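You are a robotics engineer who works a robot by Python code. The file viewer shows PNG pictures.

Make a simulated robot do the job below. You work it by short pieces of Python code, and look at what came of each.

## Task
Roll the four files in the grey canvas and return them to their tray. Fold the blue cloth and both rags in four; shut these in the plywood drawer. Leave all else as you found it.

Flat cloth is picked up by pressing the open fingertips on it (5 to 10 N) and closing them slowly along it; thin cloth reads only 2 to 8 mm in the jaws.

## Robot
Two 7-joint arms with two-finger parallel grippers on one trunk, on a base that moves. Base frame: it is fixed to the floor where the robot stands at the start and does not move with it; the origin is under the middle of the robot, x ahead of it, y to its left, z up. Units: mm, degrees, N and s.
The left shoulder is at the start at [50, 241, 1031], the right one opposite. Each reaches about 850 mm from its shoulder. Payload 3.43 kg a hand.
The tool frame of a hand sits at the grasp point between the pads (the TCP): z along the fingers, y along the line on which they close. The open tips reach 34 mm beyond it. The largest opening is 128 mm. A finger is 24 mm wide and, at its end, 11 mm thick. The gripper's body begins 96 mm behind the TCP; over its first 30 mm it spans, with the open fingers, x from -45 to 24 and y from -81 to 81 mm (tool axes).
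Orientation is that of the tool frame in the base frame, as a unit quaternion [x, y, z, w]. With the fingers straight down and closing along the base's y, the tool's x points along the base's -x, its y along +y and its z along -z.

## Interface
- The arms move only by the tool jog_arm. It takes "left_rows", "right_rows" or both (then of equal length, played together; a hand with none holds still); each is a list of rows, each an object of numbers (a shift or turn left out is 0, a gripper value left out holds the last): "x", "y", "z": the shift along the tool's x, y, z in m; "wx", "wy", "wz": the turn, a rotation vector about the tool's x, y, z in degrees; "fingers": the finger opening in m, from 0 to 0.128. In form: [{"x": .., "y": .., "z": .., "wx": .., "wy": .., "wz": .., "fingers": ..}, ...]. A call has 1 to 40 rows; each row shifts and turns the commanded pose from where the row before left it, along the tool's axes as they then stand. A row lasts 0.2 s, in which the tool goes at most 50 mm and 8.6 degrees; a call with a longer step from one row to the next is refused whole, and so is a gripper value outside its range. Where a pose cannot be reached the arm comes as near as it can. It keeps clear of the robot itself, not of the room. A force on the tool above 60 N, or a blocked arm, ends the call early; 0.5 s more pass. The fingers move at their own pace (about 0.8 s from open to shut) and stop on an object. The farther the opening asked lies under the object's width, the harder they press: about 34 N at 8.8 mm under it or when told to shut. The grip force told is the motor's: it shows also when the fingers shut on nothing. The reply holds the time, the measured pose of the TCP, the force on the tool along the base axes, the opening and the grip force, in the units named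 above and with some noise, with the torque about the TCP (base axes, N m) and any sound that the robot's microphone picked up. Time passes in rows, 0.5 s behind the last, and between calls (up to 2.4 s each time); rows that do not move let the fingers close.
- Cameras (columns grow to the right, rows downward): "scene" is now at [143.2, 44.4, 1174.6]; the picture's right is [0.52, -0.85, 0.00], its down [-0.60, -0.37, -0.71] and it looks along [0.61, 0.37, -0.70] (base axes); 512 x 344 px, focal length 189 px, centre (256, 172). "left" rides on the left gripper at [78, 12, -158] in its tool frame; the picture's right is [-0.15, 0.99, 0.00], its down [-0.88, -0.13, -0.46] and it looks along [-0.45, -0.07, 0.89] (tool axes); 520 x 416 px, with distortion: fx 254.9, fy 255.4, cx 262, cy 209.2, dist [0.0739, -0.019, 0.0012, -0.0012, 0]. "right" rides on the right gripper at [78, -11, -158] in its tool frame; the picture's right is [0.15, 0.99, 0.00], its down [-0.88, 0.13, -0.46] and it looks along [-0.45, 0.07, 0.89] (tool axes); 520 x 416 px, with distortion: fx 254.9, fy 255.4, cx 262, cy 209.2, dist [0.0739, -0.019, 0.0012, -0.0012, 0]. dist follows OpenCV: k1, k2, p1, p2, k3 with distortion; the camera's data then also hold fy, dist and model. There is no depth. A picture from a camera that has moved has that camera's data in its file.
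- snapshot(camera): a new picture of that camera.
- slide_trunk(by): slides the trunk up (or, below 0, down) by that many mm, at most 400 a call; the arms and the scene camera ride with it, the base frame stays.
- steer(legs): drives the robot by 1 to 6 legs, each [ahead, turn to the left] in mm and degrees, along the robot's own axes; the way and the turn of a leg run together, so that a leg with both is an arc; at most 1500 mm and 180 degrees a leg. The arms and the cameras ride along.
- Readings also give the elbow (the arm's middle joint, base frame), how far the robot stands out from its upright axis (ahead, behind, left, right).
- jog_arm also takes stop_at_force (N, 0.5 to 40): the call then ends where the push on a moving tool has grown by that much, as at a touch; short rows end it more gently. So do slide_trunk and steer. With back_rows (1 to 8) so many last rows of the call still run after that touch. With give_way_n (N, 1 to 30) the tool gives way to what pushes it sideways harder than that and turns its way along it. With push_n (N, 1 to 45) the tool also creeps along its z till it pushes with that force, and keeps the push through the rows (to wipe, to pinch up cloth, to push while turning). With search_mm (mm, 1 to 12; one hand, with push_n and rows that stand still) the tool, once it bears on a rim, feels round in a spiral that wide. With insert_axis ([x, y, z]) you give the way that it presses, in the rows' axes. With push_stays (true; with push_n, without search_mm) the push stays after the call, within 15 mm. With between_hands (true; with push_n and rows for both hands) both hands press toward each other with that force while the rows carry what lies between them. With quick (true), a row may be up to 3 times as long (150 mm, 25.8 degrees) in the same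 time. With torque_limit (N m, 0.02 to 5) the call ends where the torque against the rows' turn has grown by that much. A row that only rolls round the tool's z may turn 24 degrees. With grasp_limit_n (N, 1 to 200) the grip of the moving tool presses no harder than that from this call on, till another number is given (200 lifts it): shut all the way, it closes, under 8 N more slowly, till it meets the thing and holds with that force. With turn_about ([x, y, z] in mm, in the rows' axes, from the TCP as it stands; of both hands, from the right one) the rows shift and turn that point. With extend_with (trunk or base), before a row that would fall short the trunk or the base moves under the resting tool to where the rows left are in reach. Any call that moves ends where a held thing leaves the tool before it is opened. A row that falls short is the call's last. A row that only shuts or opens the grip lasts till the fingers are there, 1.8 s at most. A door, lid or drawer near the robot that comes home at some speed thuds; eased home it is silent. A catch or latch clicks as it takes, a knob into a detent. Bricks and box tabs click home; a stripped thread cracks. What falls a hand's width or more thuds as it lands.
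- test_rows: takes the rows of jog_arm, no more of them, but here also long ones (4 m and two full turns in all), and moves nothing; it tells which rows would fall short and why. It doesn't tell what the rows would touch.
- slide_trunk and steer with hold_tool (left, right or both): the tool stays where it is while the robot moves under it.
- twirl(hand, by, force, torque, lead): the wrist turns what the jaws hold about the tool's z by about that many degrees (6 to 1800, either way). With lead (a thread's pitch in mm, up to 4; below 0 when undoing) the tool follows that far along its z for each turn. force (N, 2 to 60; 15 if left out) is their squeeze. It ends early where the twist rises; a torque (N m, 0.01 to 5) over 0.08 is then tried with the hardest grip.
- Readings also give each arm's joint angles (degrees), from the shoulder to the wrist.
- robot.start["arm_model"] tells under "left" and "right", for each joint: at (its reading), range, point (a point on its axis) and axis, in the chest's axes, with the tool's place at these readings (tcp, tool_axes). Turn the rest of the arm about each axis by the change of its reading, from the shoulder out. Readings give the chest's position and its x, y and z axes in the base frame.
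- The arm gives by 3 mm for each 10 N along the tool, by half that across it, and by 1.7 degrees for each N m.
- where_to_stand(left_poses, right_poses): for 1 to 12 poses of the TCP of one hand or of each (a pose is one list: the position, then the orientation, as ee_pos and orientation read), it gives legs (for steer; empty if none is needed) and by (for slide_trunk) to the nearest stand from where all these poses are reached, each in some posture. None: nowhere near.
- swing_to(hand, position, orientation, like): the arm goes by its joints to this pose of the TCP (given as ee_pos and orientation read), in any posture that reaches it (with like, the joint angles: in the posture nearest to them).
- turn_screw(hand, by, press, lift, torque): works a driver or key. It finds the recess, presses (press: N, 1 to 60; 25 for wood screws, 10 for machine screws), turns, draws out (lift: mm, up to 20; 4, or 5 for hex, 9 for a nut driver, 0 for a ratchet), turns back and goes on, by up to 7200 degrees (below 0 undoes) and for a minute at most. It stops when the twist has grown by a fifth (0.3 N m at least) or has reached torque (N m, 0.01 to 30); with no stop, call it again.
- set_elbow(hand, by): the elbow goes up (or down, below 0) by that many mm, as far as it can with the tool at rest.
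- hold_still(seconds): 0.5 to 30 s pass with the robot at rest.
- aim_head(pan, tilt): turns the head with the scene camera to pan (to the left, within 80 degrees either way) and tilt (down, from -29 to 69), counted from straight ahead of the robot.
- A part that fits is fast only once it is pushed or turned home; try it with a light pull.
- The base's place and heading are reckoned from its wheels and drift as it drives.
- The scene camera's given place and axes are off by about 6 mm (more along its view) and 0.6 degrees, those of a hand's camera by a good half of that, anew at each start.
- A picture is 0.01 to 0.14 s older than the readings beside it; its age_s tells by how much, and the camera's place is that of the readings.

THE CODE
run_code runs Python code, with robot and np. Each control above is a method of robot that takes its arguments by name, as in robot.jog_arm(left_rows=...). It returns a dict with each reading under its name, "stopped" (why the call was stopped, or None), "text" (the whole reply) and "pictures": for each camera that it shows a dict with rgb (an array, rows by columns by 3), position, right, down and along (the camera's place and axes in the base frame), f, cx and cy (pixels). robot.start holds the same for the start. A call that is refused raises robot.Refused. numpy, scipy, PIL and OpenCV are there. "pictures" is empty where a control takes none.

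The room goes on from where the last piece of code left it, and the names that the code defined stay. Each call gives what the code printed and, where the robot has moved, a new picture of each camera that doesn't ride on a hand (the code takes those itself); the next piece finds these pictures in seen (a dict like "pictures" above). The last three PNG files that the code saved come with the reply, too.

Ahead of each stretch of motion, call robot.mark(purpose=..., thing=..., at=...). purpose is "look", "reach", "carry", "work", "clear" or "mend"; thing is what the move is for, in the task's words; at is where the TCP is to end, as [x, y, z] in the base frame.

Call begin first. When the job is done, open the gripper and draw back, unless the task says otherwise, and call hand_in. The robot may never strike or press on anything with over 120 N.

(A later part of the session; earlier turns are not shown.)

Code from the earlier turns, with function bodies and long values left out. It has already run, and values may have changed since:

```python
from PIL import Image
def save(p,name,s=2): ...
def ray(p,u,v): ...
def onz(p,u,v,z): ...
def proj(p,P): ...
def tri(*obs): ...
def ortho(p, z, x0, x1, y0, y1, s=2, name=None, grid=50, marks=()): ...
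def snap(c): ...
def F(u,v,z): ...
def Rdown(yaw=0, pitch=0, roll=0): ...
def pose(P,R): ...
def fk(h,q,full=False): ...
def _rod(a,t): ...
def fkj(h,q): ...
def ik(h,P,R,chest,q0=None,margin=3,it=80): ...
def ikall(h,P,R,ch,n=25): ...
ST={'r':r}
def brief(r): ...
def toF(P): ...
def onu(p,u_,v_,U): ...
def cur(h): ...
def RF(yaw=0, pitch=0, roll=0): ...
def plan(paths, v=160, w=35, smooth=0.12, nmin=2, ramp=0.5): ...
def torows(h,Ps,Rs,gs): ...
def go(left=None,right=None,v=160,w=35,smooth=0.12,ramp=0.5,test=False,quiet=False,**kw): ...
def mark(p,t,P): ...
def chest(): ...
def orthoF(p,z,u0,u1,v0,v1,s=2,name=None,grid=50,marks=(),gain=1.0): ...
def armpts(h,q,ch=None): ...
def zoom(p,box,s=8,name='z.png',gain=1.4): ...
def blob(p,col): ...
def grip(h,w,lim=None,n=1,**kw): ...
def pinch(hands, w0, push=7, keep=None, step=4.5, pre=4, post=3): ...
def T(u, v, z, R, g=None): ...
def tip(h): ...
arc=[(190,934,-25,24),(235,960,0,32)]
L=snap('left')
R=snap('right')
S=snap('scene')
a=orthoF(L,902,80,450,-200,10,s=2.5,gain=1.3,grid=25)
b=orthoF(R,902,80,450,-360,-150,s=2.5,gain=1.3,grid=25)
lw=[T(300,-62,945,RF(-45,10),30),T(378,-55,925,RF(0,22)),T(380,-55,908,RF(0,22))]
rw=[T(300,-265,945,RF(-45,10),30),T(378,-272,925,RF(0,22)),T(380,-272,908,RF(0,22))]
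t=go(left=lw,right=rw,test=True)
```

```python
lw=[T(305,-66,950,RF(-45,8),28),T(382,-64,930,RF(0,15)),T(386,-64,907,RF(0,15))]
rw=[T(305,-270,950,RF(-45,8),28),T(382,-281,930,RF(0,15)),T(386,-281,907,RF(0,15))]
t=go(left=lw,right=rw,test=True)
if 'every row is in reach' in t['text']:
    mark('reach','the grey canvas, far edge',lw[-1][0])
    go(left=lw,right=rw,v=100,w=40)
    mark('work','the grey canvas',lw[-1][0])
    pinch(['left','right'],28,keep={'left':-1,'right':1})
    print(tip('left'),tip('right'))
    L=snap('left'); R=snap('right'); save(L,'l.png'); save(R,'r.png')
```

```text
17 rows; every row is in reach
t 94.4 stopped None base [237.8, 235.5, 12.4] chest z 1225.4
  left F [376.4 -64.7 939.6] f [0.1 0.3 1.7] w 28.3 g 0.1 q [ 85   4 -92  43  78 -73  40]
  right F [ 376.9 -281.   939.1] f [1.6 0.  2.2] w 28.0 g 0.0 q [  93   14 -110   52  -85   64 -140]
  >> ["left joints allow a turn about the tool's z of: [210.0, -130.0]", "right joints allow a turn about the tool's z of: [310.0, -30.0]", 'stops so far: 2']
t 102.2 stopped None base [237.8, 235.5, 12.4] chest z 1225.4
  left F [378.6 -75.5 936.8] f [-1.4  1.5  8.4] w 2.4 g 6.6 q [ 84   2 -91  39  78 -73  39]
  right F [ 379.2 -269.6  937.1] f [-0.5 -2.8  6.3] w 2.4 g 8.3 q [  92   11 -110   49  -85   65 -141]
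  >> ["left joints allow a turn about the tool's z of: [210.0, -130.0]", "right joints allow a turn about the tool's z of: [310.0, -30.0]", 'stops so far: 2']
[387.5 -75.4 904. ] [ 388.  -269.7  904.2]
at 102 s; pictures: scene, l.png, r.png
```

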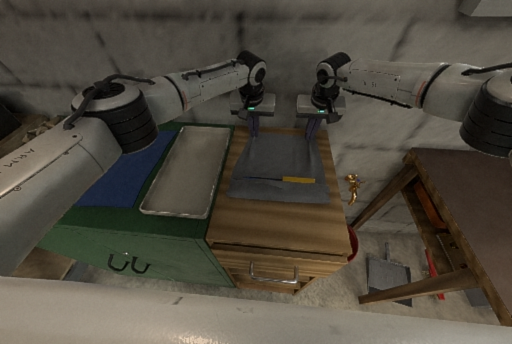

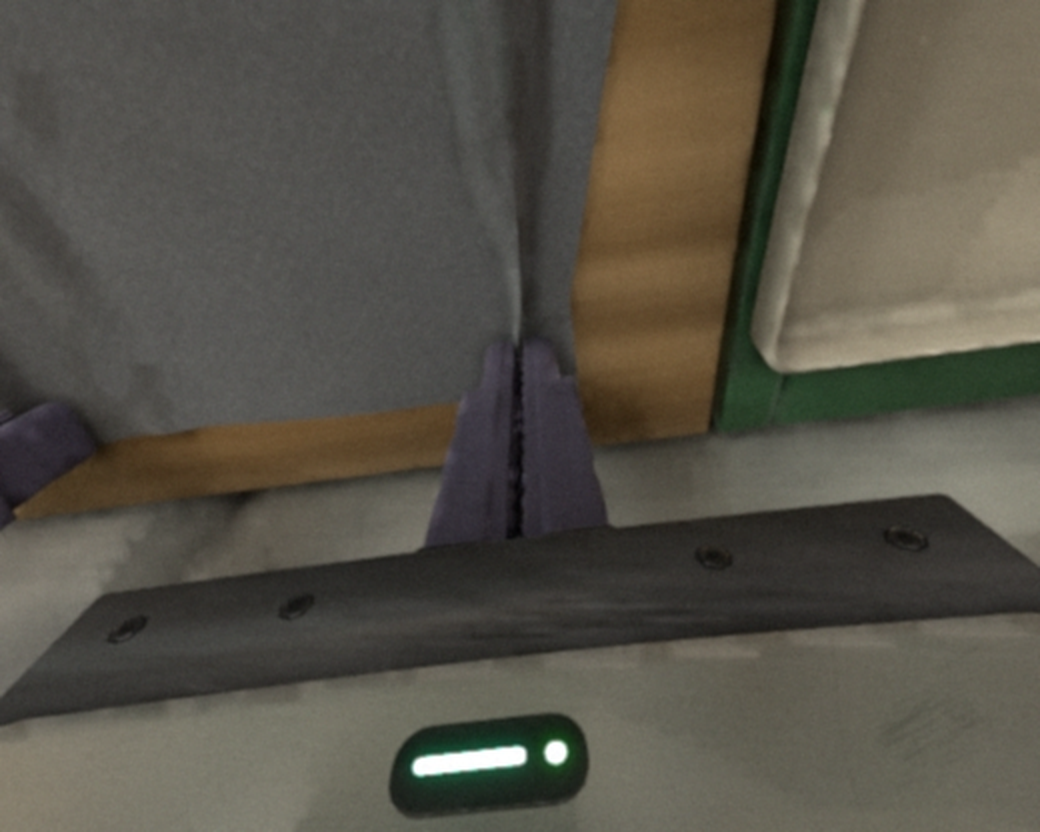

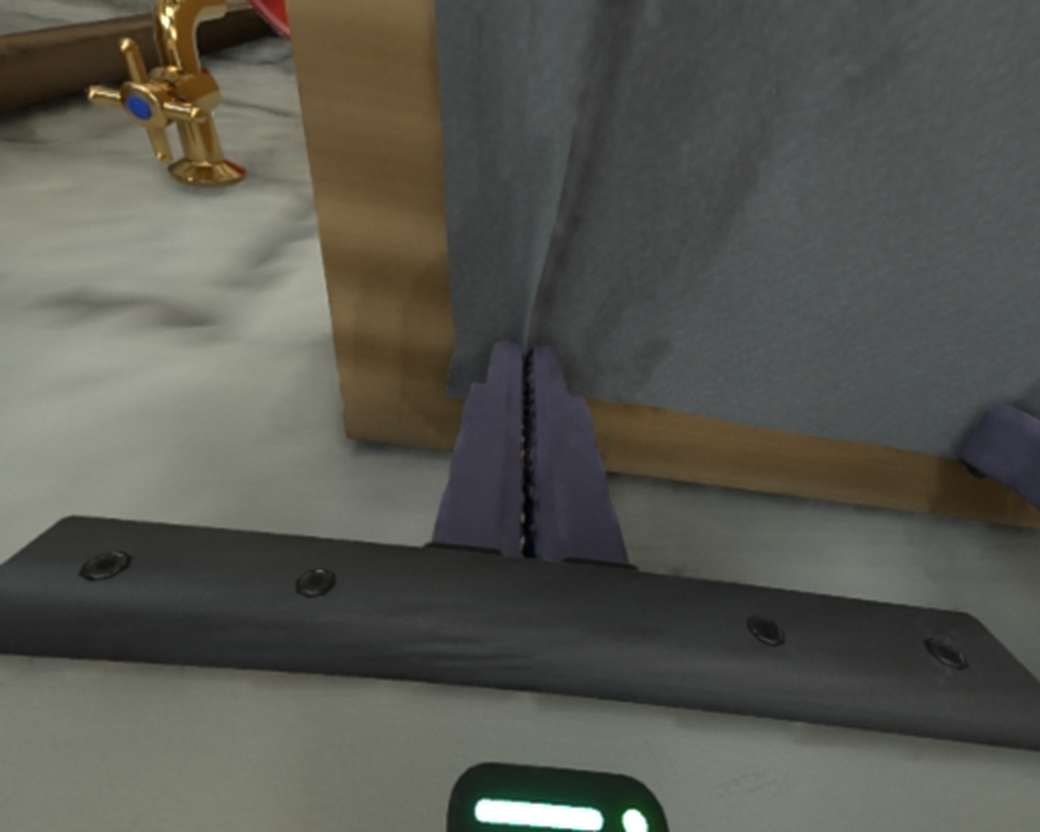

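```python
grip('both',0)
arc=[(378,925,15),(330,975,15),(240,1015,12),(140,1030,6),(62,1032,0)]
lw=[T(u,-73,z,RF(0,p)) for u,z,p in arc]; rw=[T(u,-267,z,RF(0,p)) for u,z,p in arc]
t=go(left=lw,right=rw,test=True,v=100)
if 'every row is in reach' in t['text']:
    mark('work','the grey canvas',lw[-1][0])
    go(left=lw,right=rw,v=100,w=20,smooth=0.25)
    L=snap('left'); R=snap('right'); save(L,'l.png'); save(R,'r.png'); S=snap('scene'); zoom(S,(180,110,380,270),s=5)
```

```text
t 102.5 stopped None base [237.8, 235.5, 12.4] chest z 1225.5
  left F [378.5 -75.5 936.8] f [-1.   1.5  7.9] w 2.4 g 6.4 q [ 84   2 -91  39  78 -73  39]
  right F [ 379.2 -269.6  937.1] f [-0.6 -3.1  7.2] w 2.4 g 8.1 q [  92   11 -110   49  -85   65 -141]
  >> ["left joints allow a turn about the tool's z of: [210.0, -130.0]", "right joints allow a turn about the tool's z of: [310.0, -30.0]", 'stops so far: 2']
21 rows; every row is in reach
t 107.2 stopped None base [237.8, 235.5, 12.4] chest z 1226.5
  left F [  62.4  -72.4 1063.1] f [-0.7 -0.7 -0.4] w 2.4 g 6.5 q [ 96  28 -82 116 100 -97  89]
  right F [  61.9 -267.6 1063.2] f [-0.4  1.3  1.1] w 2.4 g 8.6 q [ 117   38 -105  122  -70   81  -99]
  >> ["left joints allow a turn about the tool's z of: [260.0, -80.0]", "right joints allow a turn about the tool's z of: [300.0, -70.0]", 'stops so far: 2']
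at 107 s; pictures: scene, l.png, r.png, z.png
```

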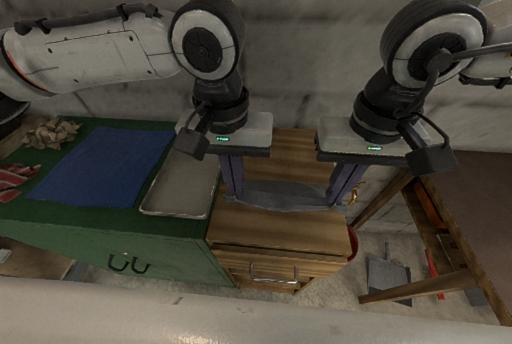

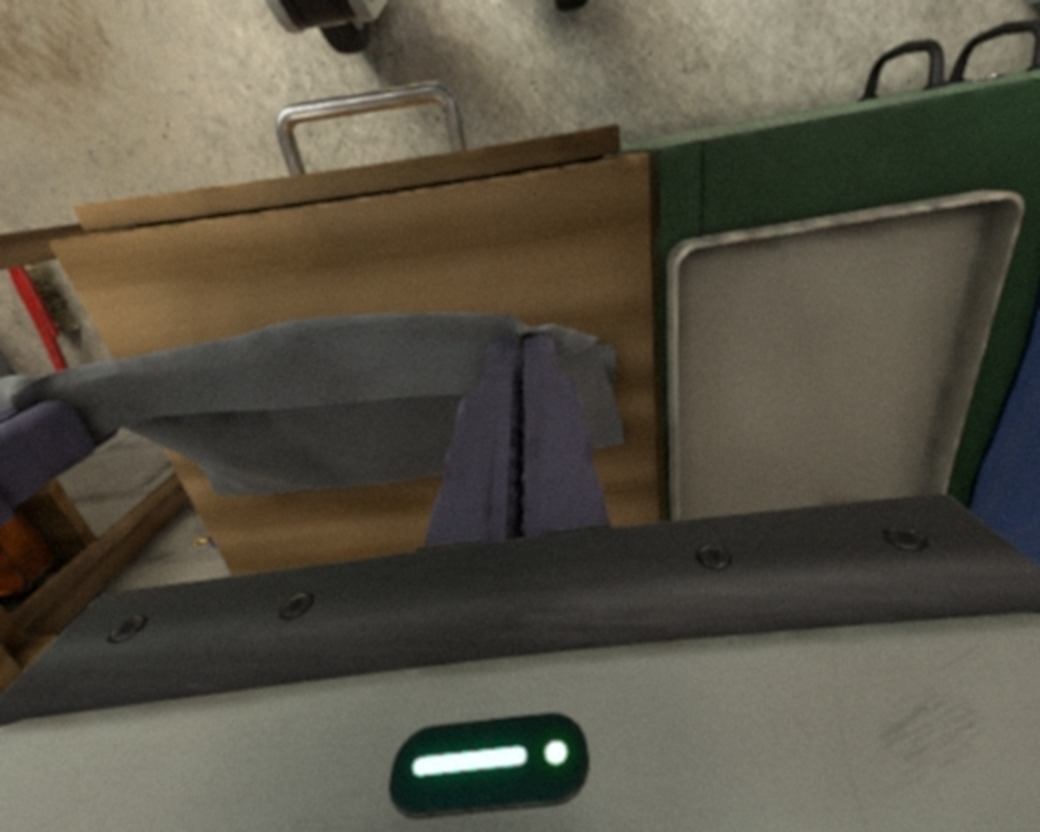

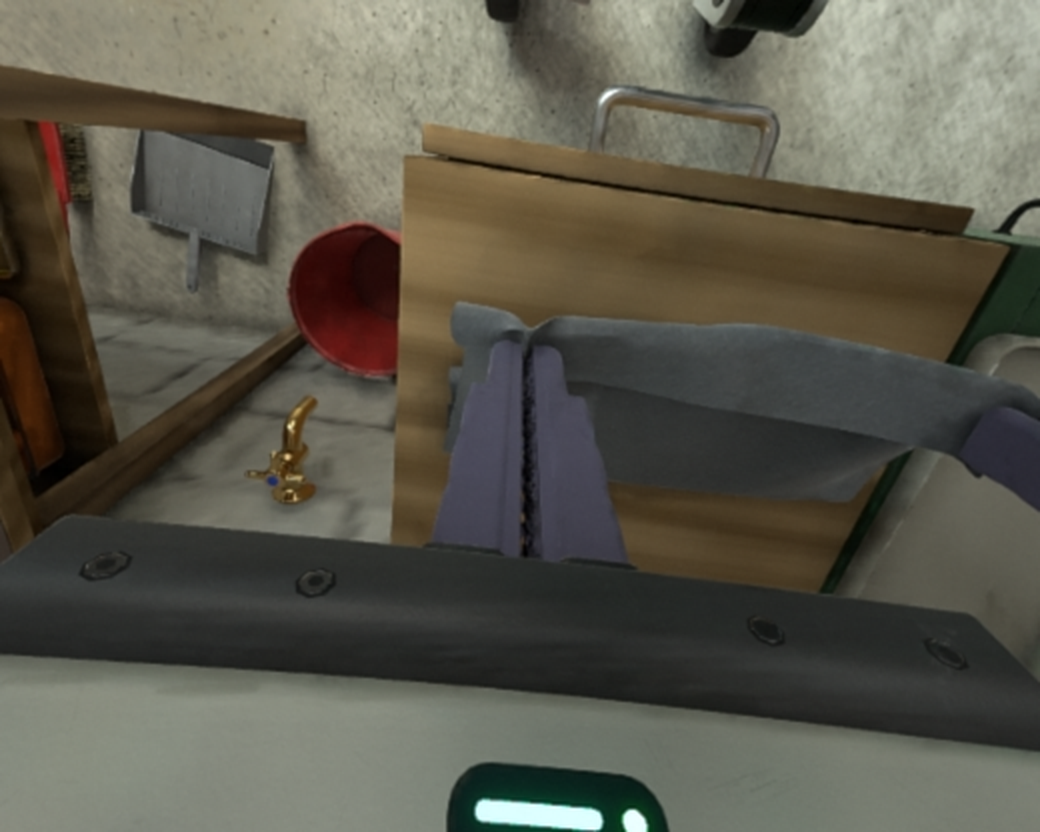

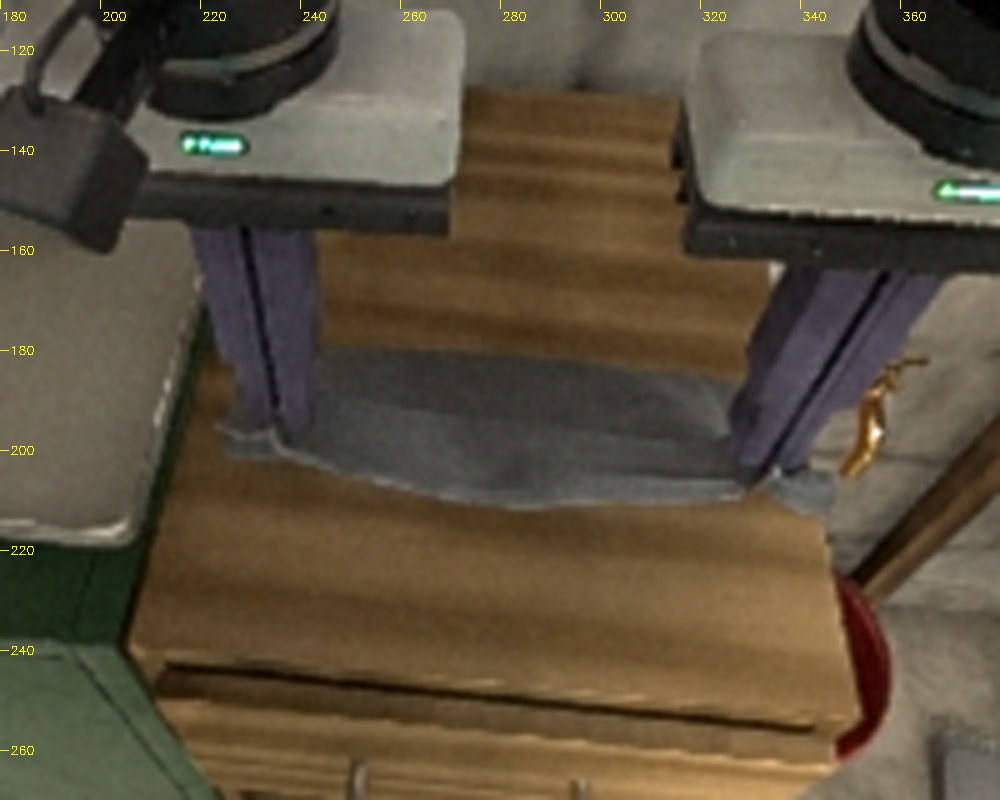

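```python
def two(L,R,z,u0,u1,v0,v1,s=2,name='ol.png',gain=1.3,grid=25,vert=True):
    a=orthoF(L,z,u0,u1,v0,v1,s=s,gain=gain,grid=grid); b=orthoF(R,z,u0,u1,v0,v1,s=s,gain=gain,grid=grid)
    Image.fromarray(np.vstack([a,b]) if vert else np.hstack([a,b])).save(name)
two(L,R,915,50,250,-350,20,s=2.5)
```

```text
at 107 s; pictures: ol.png
```

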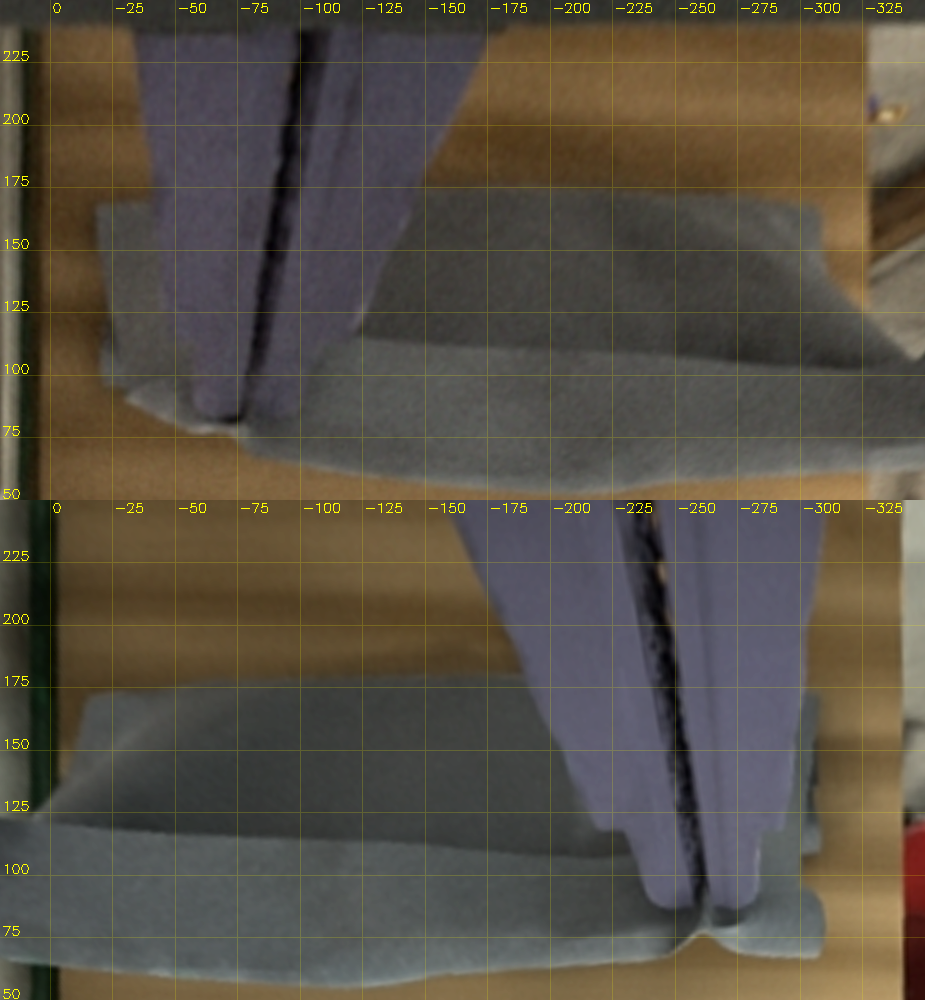

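```python
arc=[(40,990,0),(30,950,3),(36,915,8)]
lw=[T(u,-73,z,RF(0,p)) for u,z,p in arc]; rw=[T(u,-267,z,RF(0,p)) for u,z,p in arc]
t=go(left=lw,right=rw,test=True,v=80)
if 'every row is in reach' in t['text']:
    mark('work','the grey canvas',lw[-1][0])
    go(left=lw,right=rw,v=80,w=20,smooth=0.25)
    L=snap('left'); R=snap('right'); save(L,'l.png'); save(R,'r.png'); S=snap('scene'); zoom(S,(180,130,380,290),s=5)
```

```text
11 rows; every row is in reach
t 109.9 stopped None base [237.8, 235.5, 12.4] chest z 1226.5
  left F [ 31.3 -72.9 948.5] f [ 0.7 -1.5  1.2] w 2.4 g 5.9 q [ 86  27 -96 129  74 -88 102]
  right F [  31.  -266.8  948.6] f [-0.4  0.1  0.9] w 2.4 g 7.9 q [ 108   34 -118  136 -100   69  -78]
  >> ["left joints allow a turn about the tool's z of: [280.0, -70.0]", "right joints allow a turn about the tool's z of: [250.0, -90.0]", 'stops so far: 2']
at 111 s; pictures: scene, l.png, r.png, z.png
```

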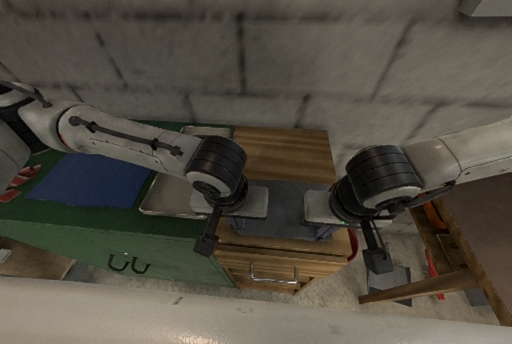

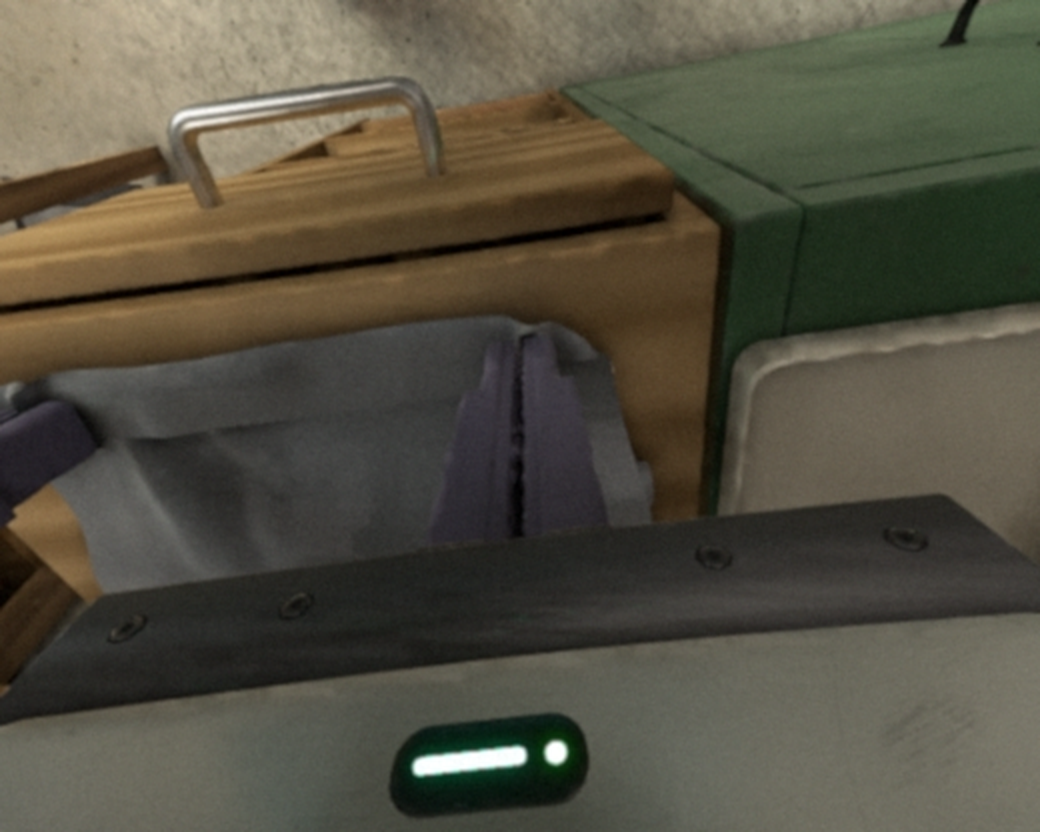

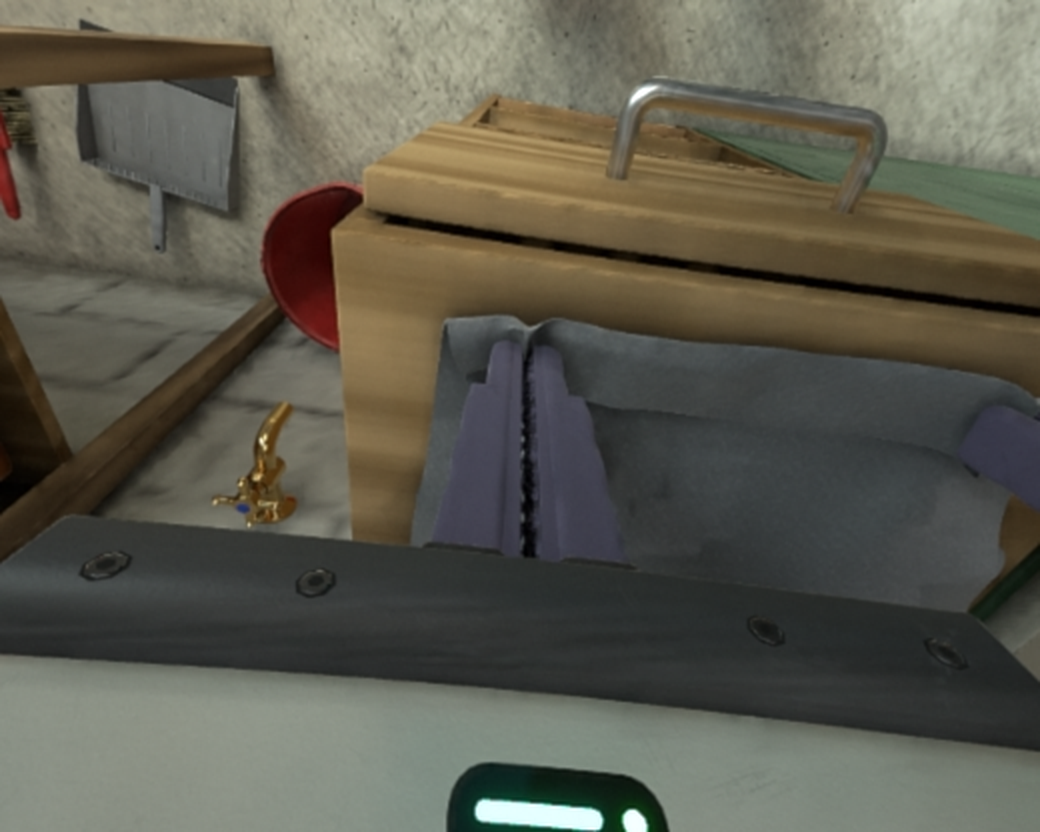

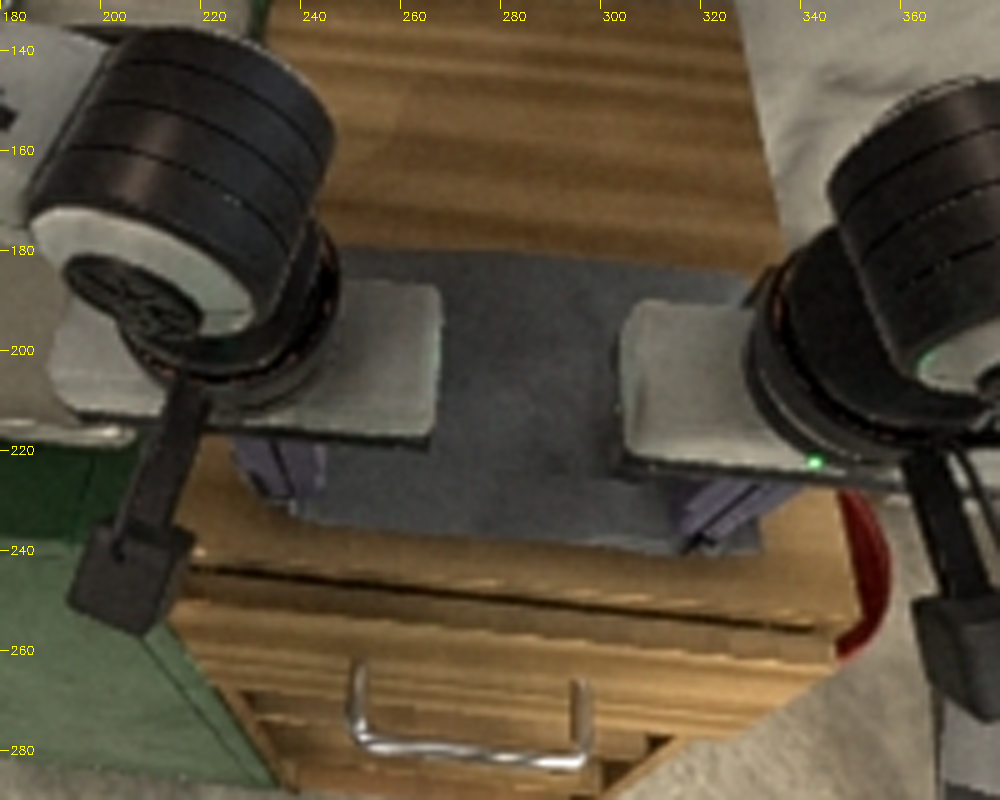

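```python
mark('clear','the grey canvas',T(40,-73,950,RF(0,5))[0])
grip('both',26)
lw=[T(36,-73,945,RF(0,6),40),T(90,-95,975,RF(-35,0),80),T(140,-163,965,RF(-90,0),100)]
rw=[T(36,-270,945,RF(0,6),32),T(50,-350,990,RF(-15,0)),T(60,-420,1010,RF(-30,0))]
t=go(left=lw,right=rw,test=True,v=130,w=40)
if 'every row is in reach' in t['text']:
    mark('reach','the roll',T(140,-163,904,RF(-90))[0])
    go(left=lw,right=rw,v=130,w=40)
    L=snap('left'); save(L,'l.png'); S=snap('scene'); zoom(S,(190,130,370,270),s=6)
    orthoF(L,915,0,250,-340,20,s=3,name='ol.png',gain=1.4,grid=25);
```

```text
t 112.2 stopped None base [237.8, 235.5, 12.4] chest z 1226.5
  left F [ 31.4 -72.9 948.7] f [ 0.6 -1.5  1.1] w 26.2 g 0.0 q [ 86  27 -96 129  75 -88 102]
  right F [  31.2 -266.9  948.8] f [-0.4  0.1  0.9] w 25.5 g 0.0 q [ 108   34 -118  136 -100   69  -78]
  >> ["left joints allow a turn about the tool's z of: [280.0, -70.0]", "right joints allow a turn about the tool's z of: [250.0, -90.0]", 'stops so far: 2']
15 rows; every row is in reach
t 115.5 stopped None base [237.8, 235.5, 12.4] chest z 1225.4
  left F [ 140.3 -163.3  999.1] f [-1.8  0.6  0.2] w 100.4 g 0.1 q [ 91   9 -89  90  91 -91 -10]
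  right F [  60.4 -419.8 1044.6] f [ 0.1 -0.8  0.9] w 32.5 g 0.0 q [ 123   67 -116  128  -77   87  -92]
  >> ["left joints allow a turn about the tool's z of: [160.0, -180.0]", "right joints allow a turn about the tool's z of: [270.0, -80.0]", 'stops so far: 2']
at 116 s; pictures: scene, l.png, z.png, ol.png
```

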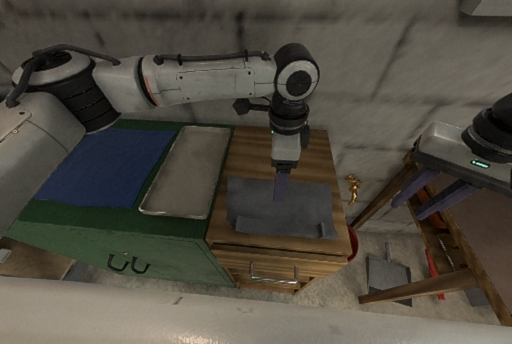

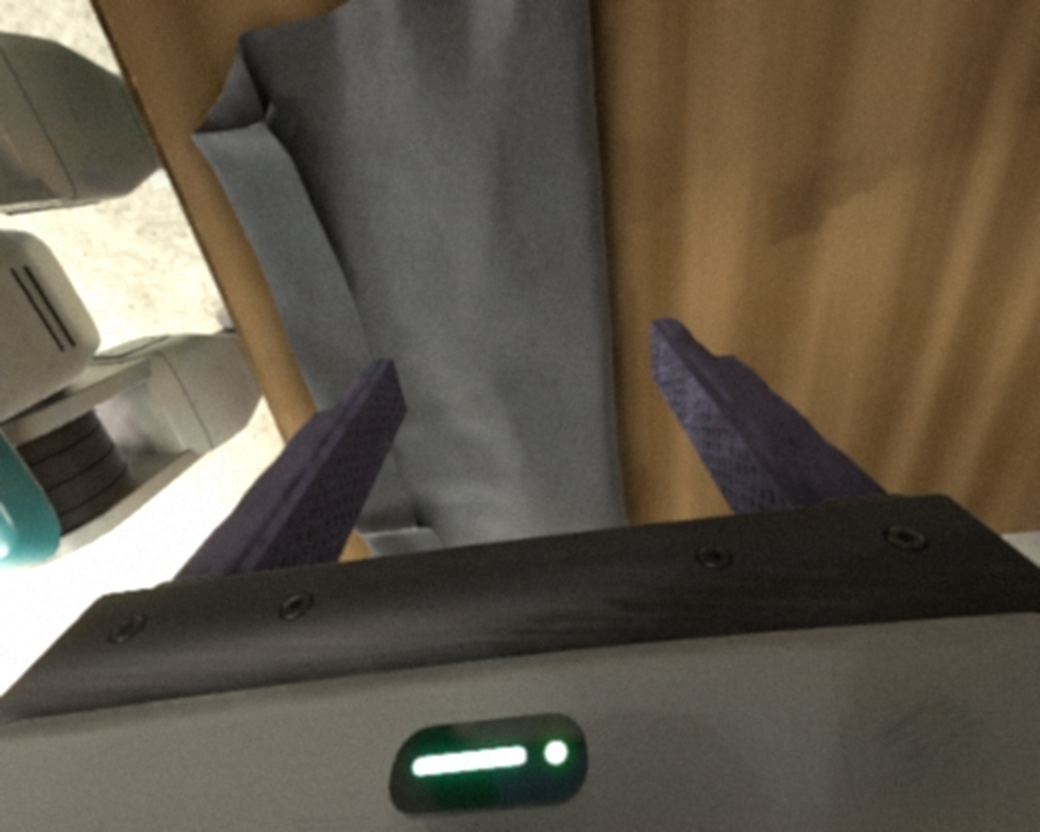

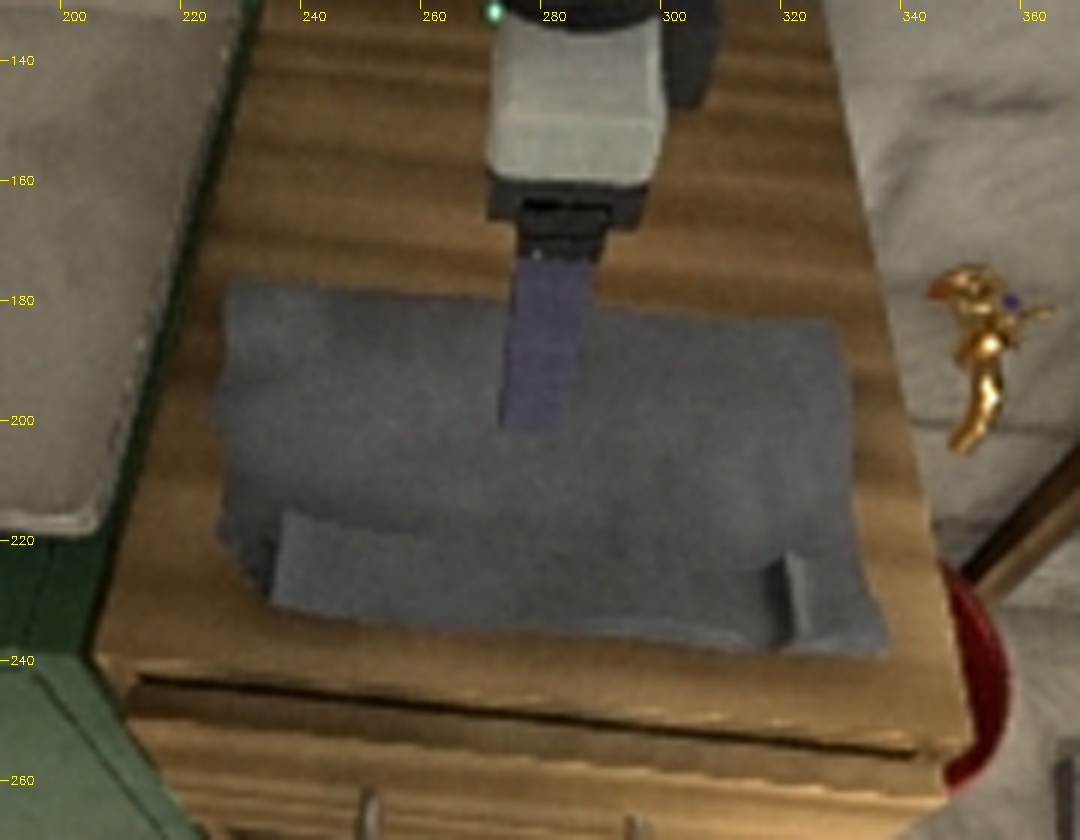

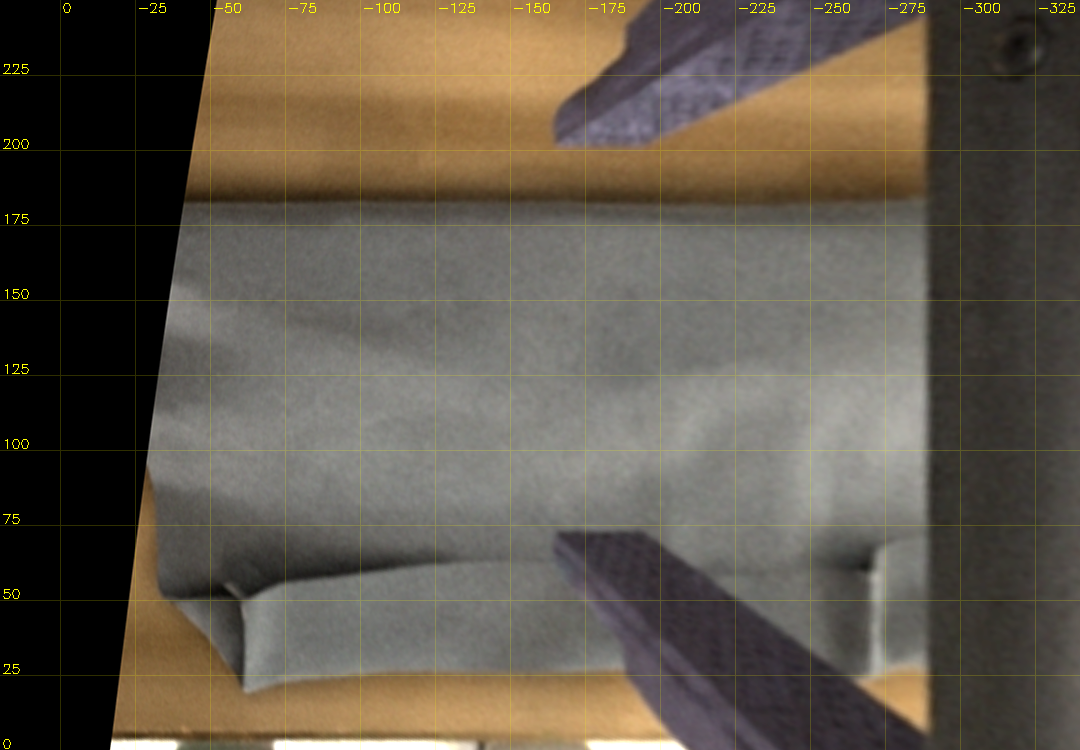

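```python
go(left=[T(146,-164,930,RF(-90),92),T(146,-164,918,RF(-90),92)],v=70,quiet=True)
go(left=[T(146,-164,903.5,RF(-90))],v=25,ramp=0.1,stop_at_force=8)
r=robot.jog_arm(left_rows=[{'fingers':w/1000} for w in (85,78,71,64,57,50,43)]+[{'fingers':0.}],grasp_limit_n=30); brief(r)
L=snap('left'); save(L,'l.png'); S=snap('scene'); zoom(S,(190,130,370,270),s=6)
```

```text
t 118.4 stopped None base [237.8, 235.4, 12.4] chest z 1225.4
  left F [ 145.8 -164.2  937.1] f [-0.8 -0.9  2. ] w 92.4 g 0.1 q [ 85   8 -93  87  85 -86 -12]
  right F [  60.2 -419.5 1044.6] f [-0.1 -0.6  1. ] w 32.5 g 0.1 q [ 123   67 -116  128  -77   87  -92]
  >> ["left joints allow a turn about the tool's z of: [160.0, -180.0]", 'stops so far: 2']
t 127.7 stopped None base [237.8, 235.5, 12.4] chest z 1225.4
  left F [ 146.3 -163.9  937.1] f [-1.2 -0.9  0.4] w 17.8 g 25.7 q [ 85   8 -93  87  85 -86 -12]
  right F [  60.3 -419.5 1044.5] f [-0.1  0.5  1.9] w 32.5 g 0.0 q [ 123   67 -116  128  -77   87  -92]
  >> ["left joints allow a turn about the tool's z of: [160.0, -180.0]", 'stops so far: 2']
at 128 s; pictures: scene, l.png, z.png
```

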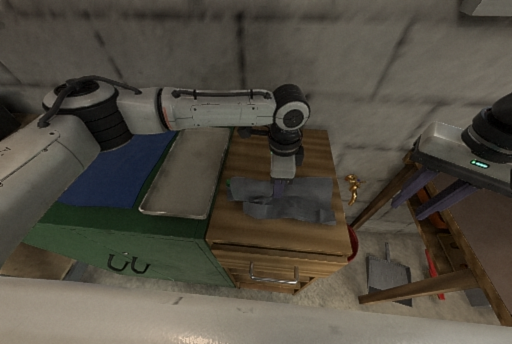

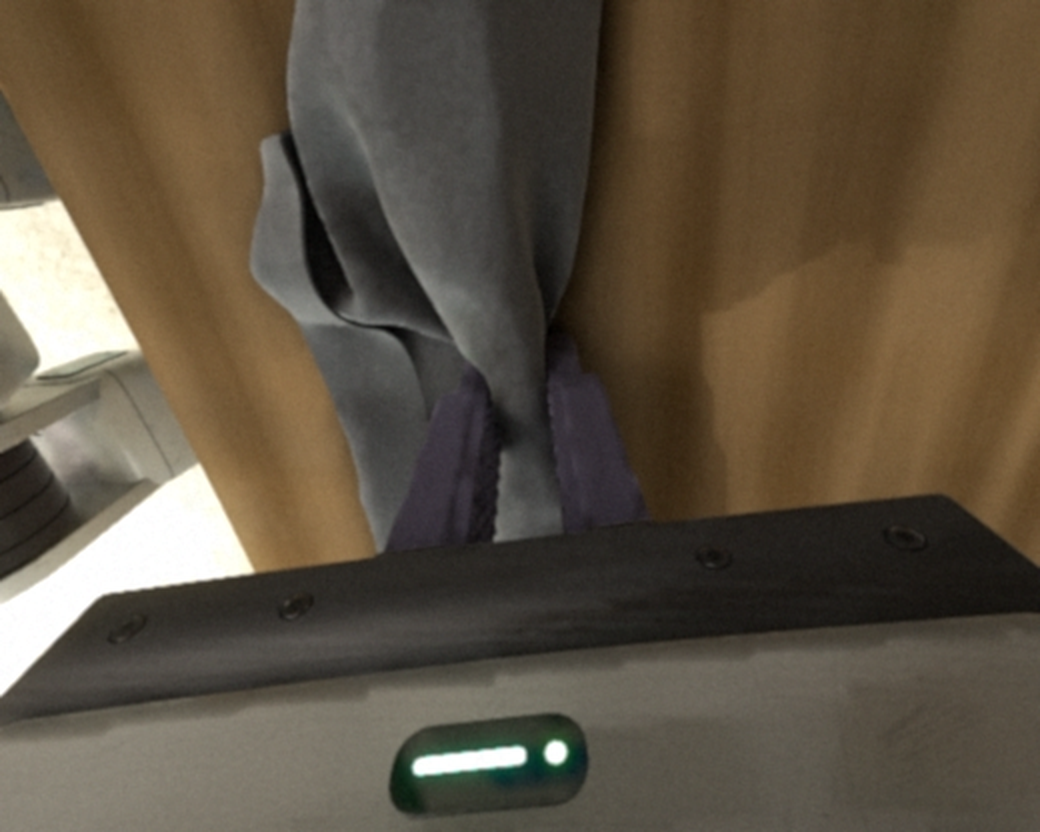

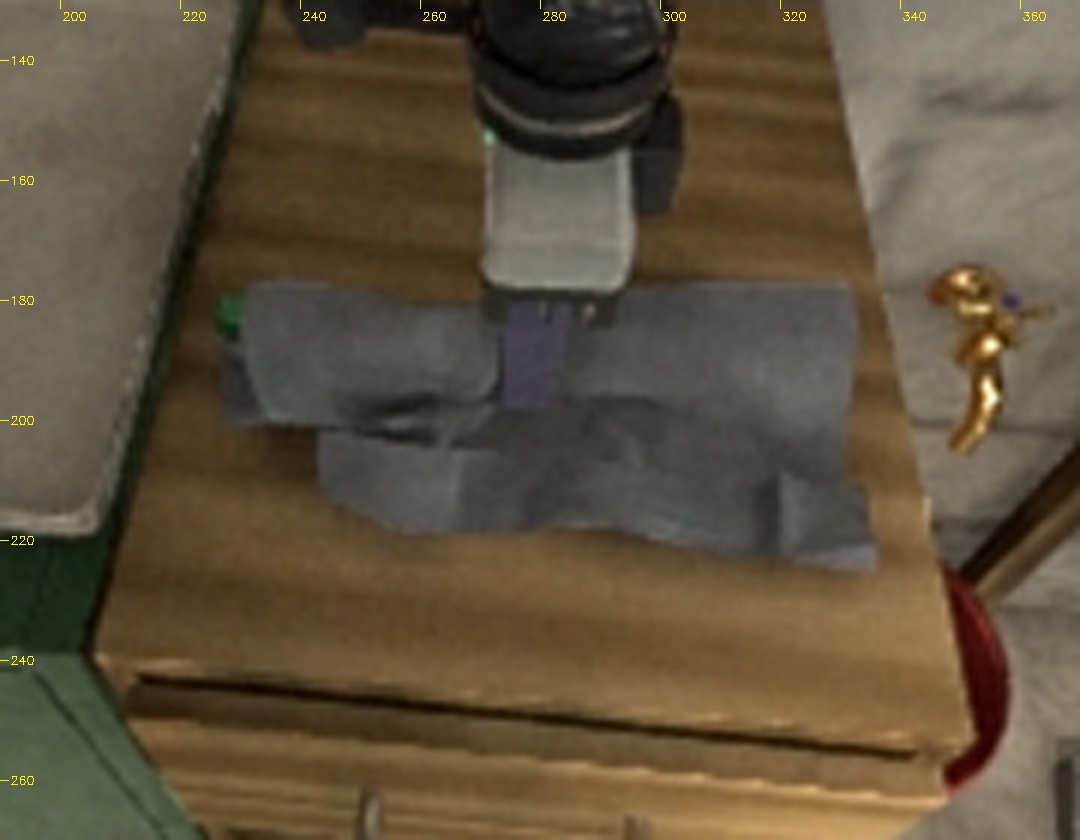

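```python
def avg(c,n=6):
    ps=[snap(c) for _ in range(n)]; p=dict(ps[-1]); p['rgb']=np.mean([q['rgb'] for q in ps],0).astype(np.uint8); return p
S=avg('scene'); R=avg('right',3); save(R,'r.png')
zoom(S,(205,155,305,235),s=11,gain=1.8)
orthoF(S,915,0,250,-360,20,s=3,name='ol.png',gain=1.6,grid=25);
print(robot.snapshot(camera='left')['time'])
```

```text
Traceback (most recent call last):
  File "code36", line 7, in <module>
    print(robot.snapshot(camera='left')['time'])
          ~~~~~~~~~~~~~~~~~~~~~~~~~~~~~^^^^^^^^
KeyError: 'time'
at 128 s; pictures: r.png, z.png, ol.png
```

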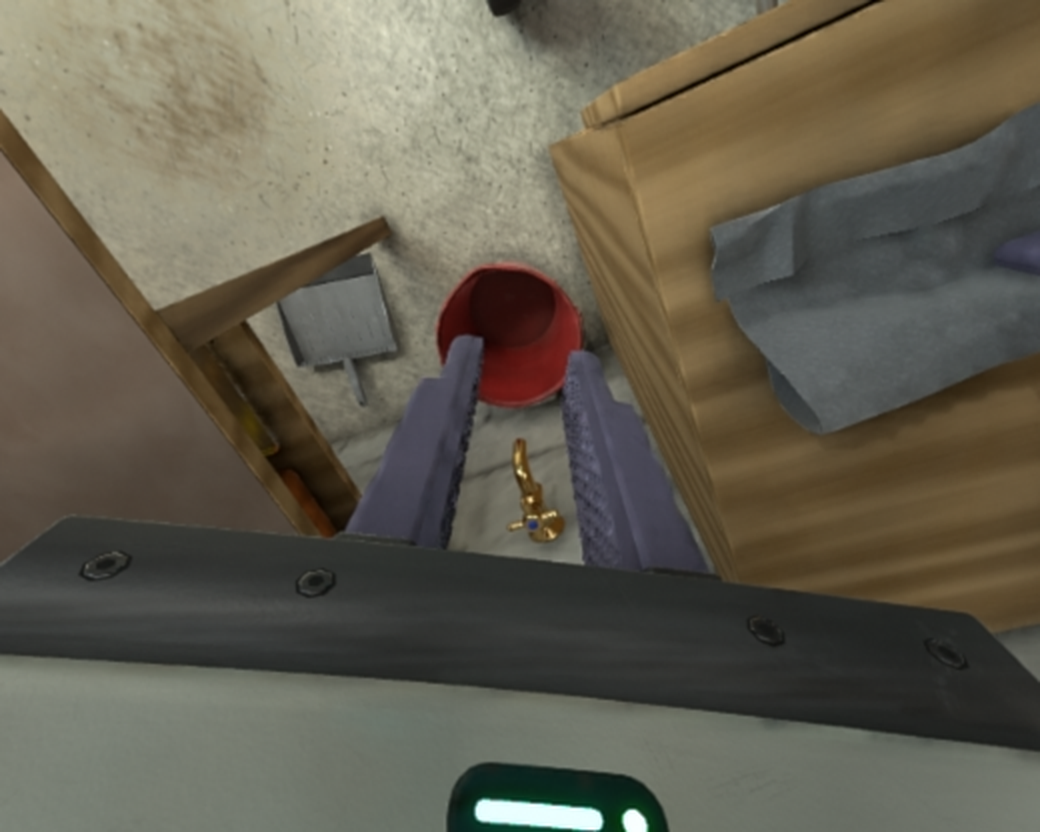

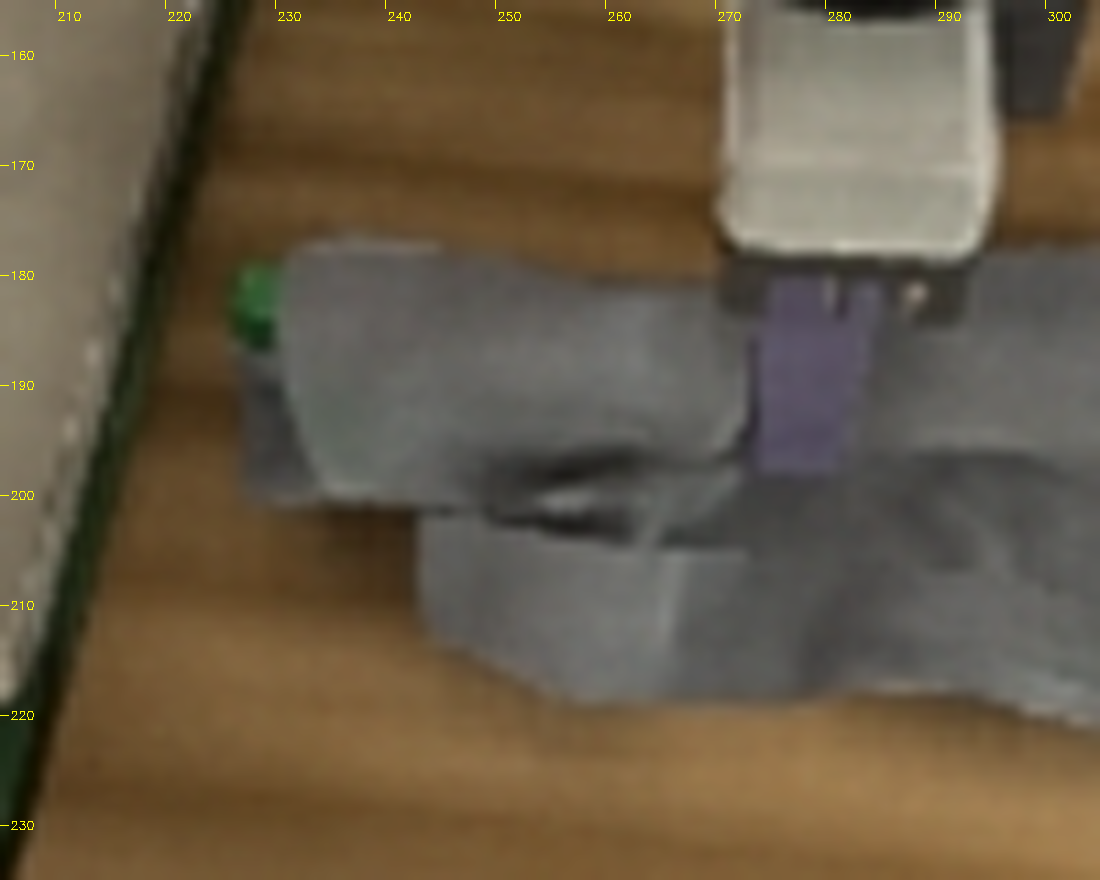

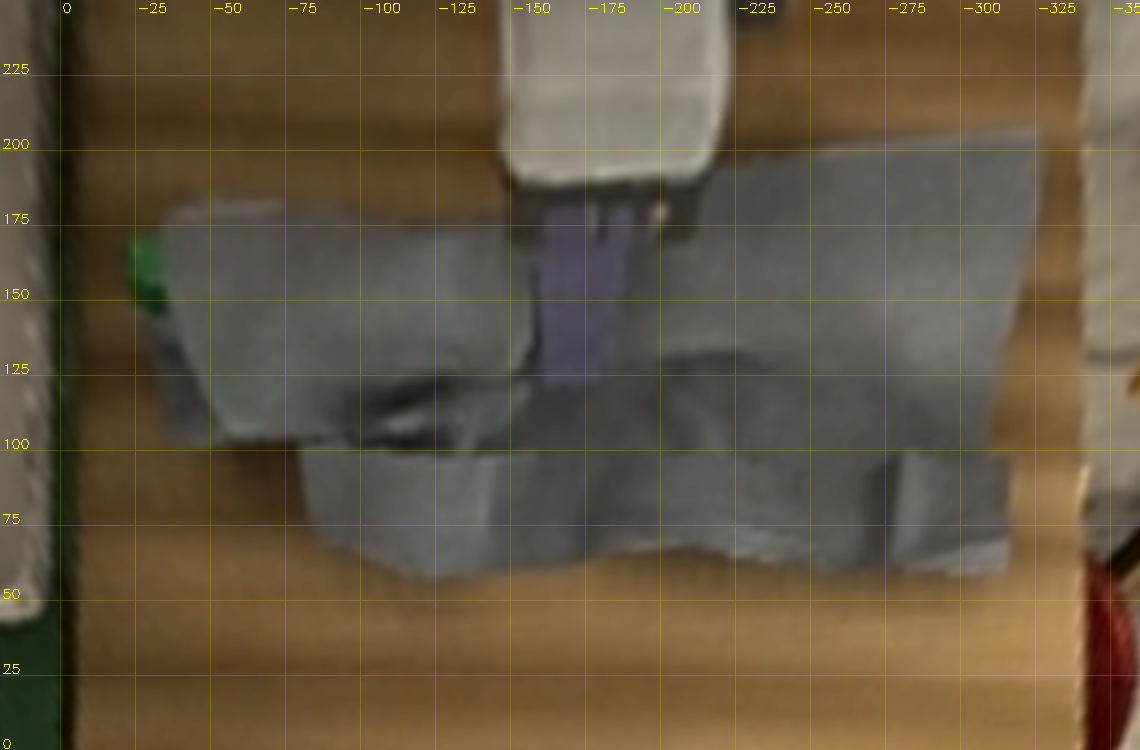

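```python
mark('mend','the roll',T(146,-150,975,RF(-90))[0])
r=robot.jog_arm(left_rows=[{'z':-0.0007,'fingers':w/1000} for w in (26,34,42,50,58,66,74)]); brief(r)
go(left=[T(146,-164,945,RF(-90)),T(146,-130,985,RF(-90),80)],v=80)
S=avg('scene'); L=avg('left',2); R=avg('right',2); save(L,'l.png')
zoom(S,(200,145,350,245),s=7,gain=1.8)
orthoF(L,915,0,250,-360,20,s=3,name='ol.png',gain=1.6,grid=25);
```

```text
t 131.7 stopped None base [237.8, 235.5, 12.4] chest z 1225.4
  left F [ 146.7 -164.   941.9] f [ 0.2 -0.7  0.2] w 74.2 g 0.7 q [ 85   8 -92  87  86 -87 -12]
  right F [  60.3 -419.5 1044.5] f [-0.1  0.6  1.8] w 32.5 g 0.1 q [ 123   67 -116  128  -77   87  -92]
  >> ["left joints allow a turn about the tool's z of: [160.0, -180.0]", 'stops so far: 2']
t 133.8 stopped None base [237.8, 235.4, 12.4] chest z 1225.7
  left F [ 145.1 -129.5 1019.4] f [ 1.4 -0.3 -1.2] w 80.1 g 0.0 q [ 92  15 -87  93  92 -93 -12]
  right F [  60.3 -419.5 1044.6] f [-1.5  0.3  0.2] w 32.5 g 0.1 q [ 123   67 -116  128  -77   87  -92]
  >> ["left joints allow a turn about the tool's z of: [160.0, -180.0]", 'stops so far: 2']
at 134 s; pictures: scene, l.png, z.png, ol.png
```

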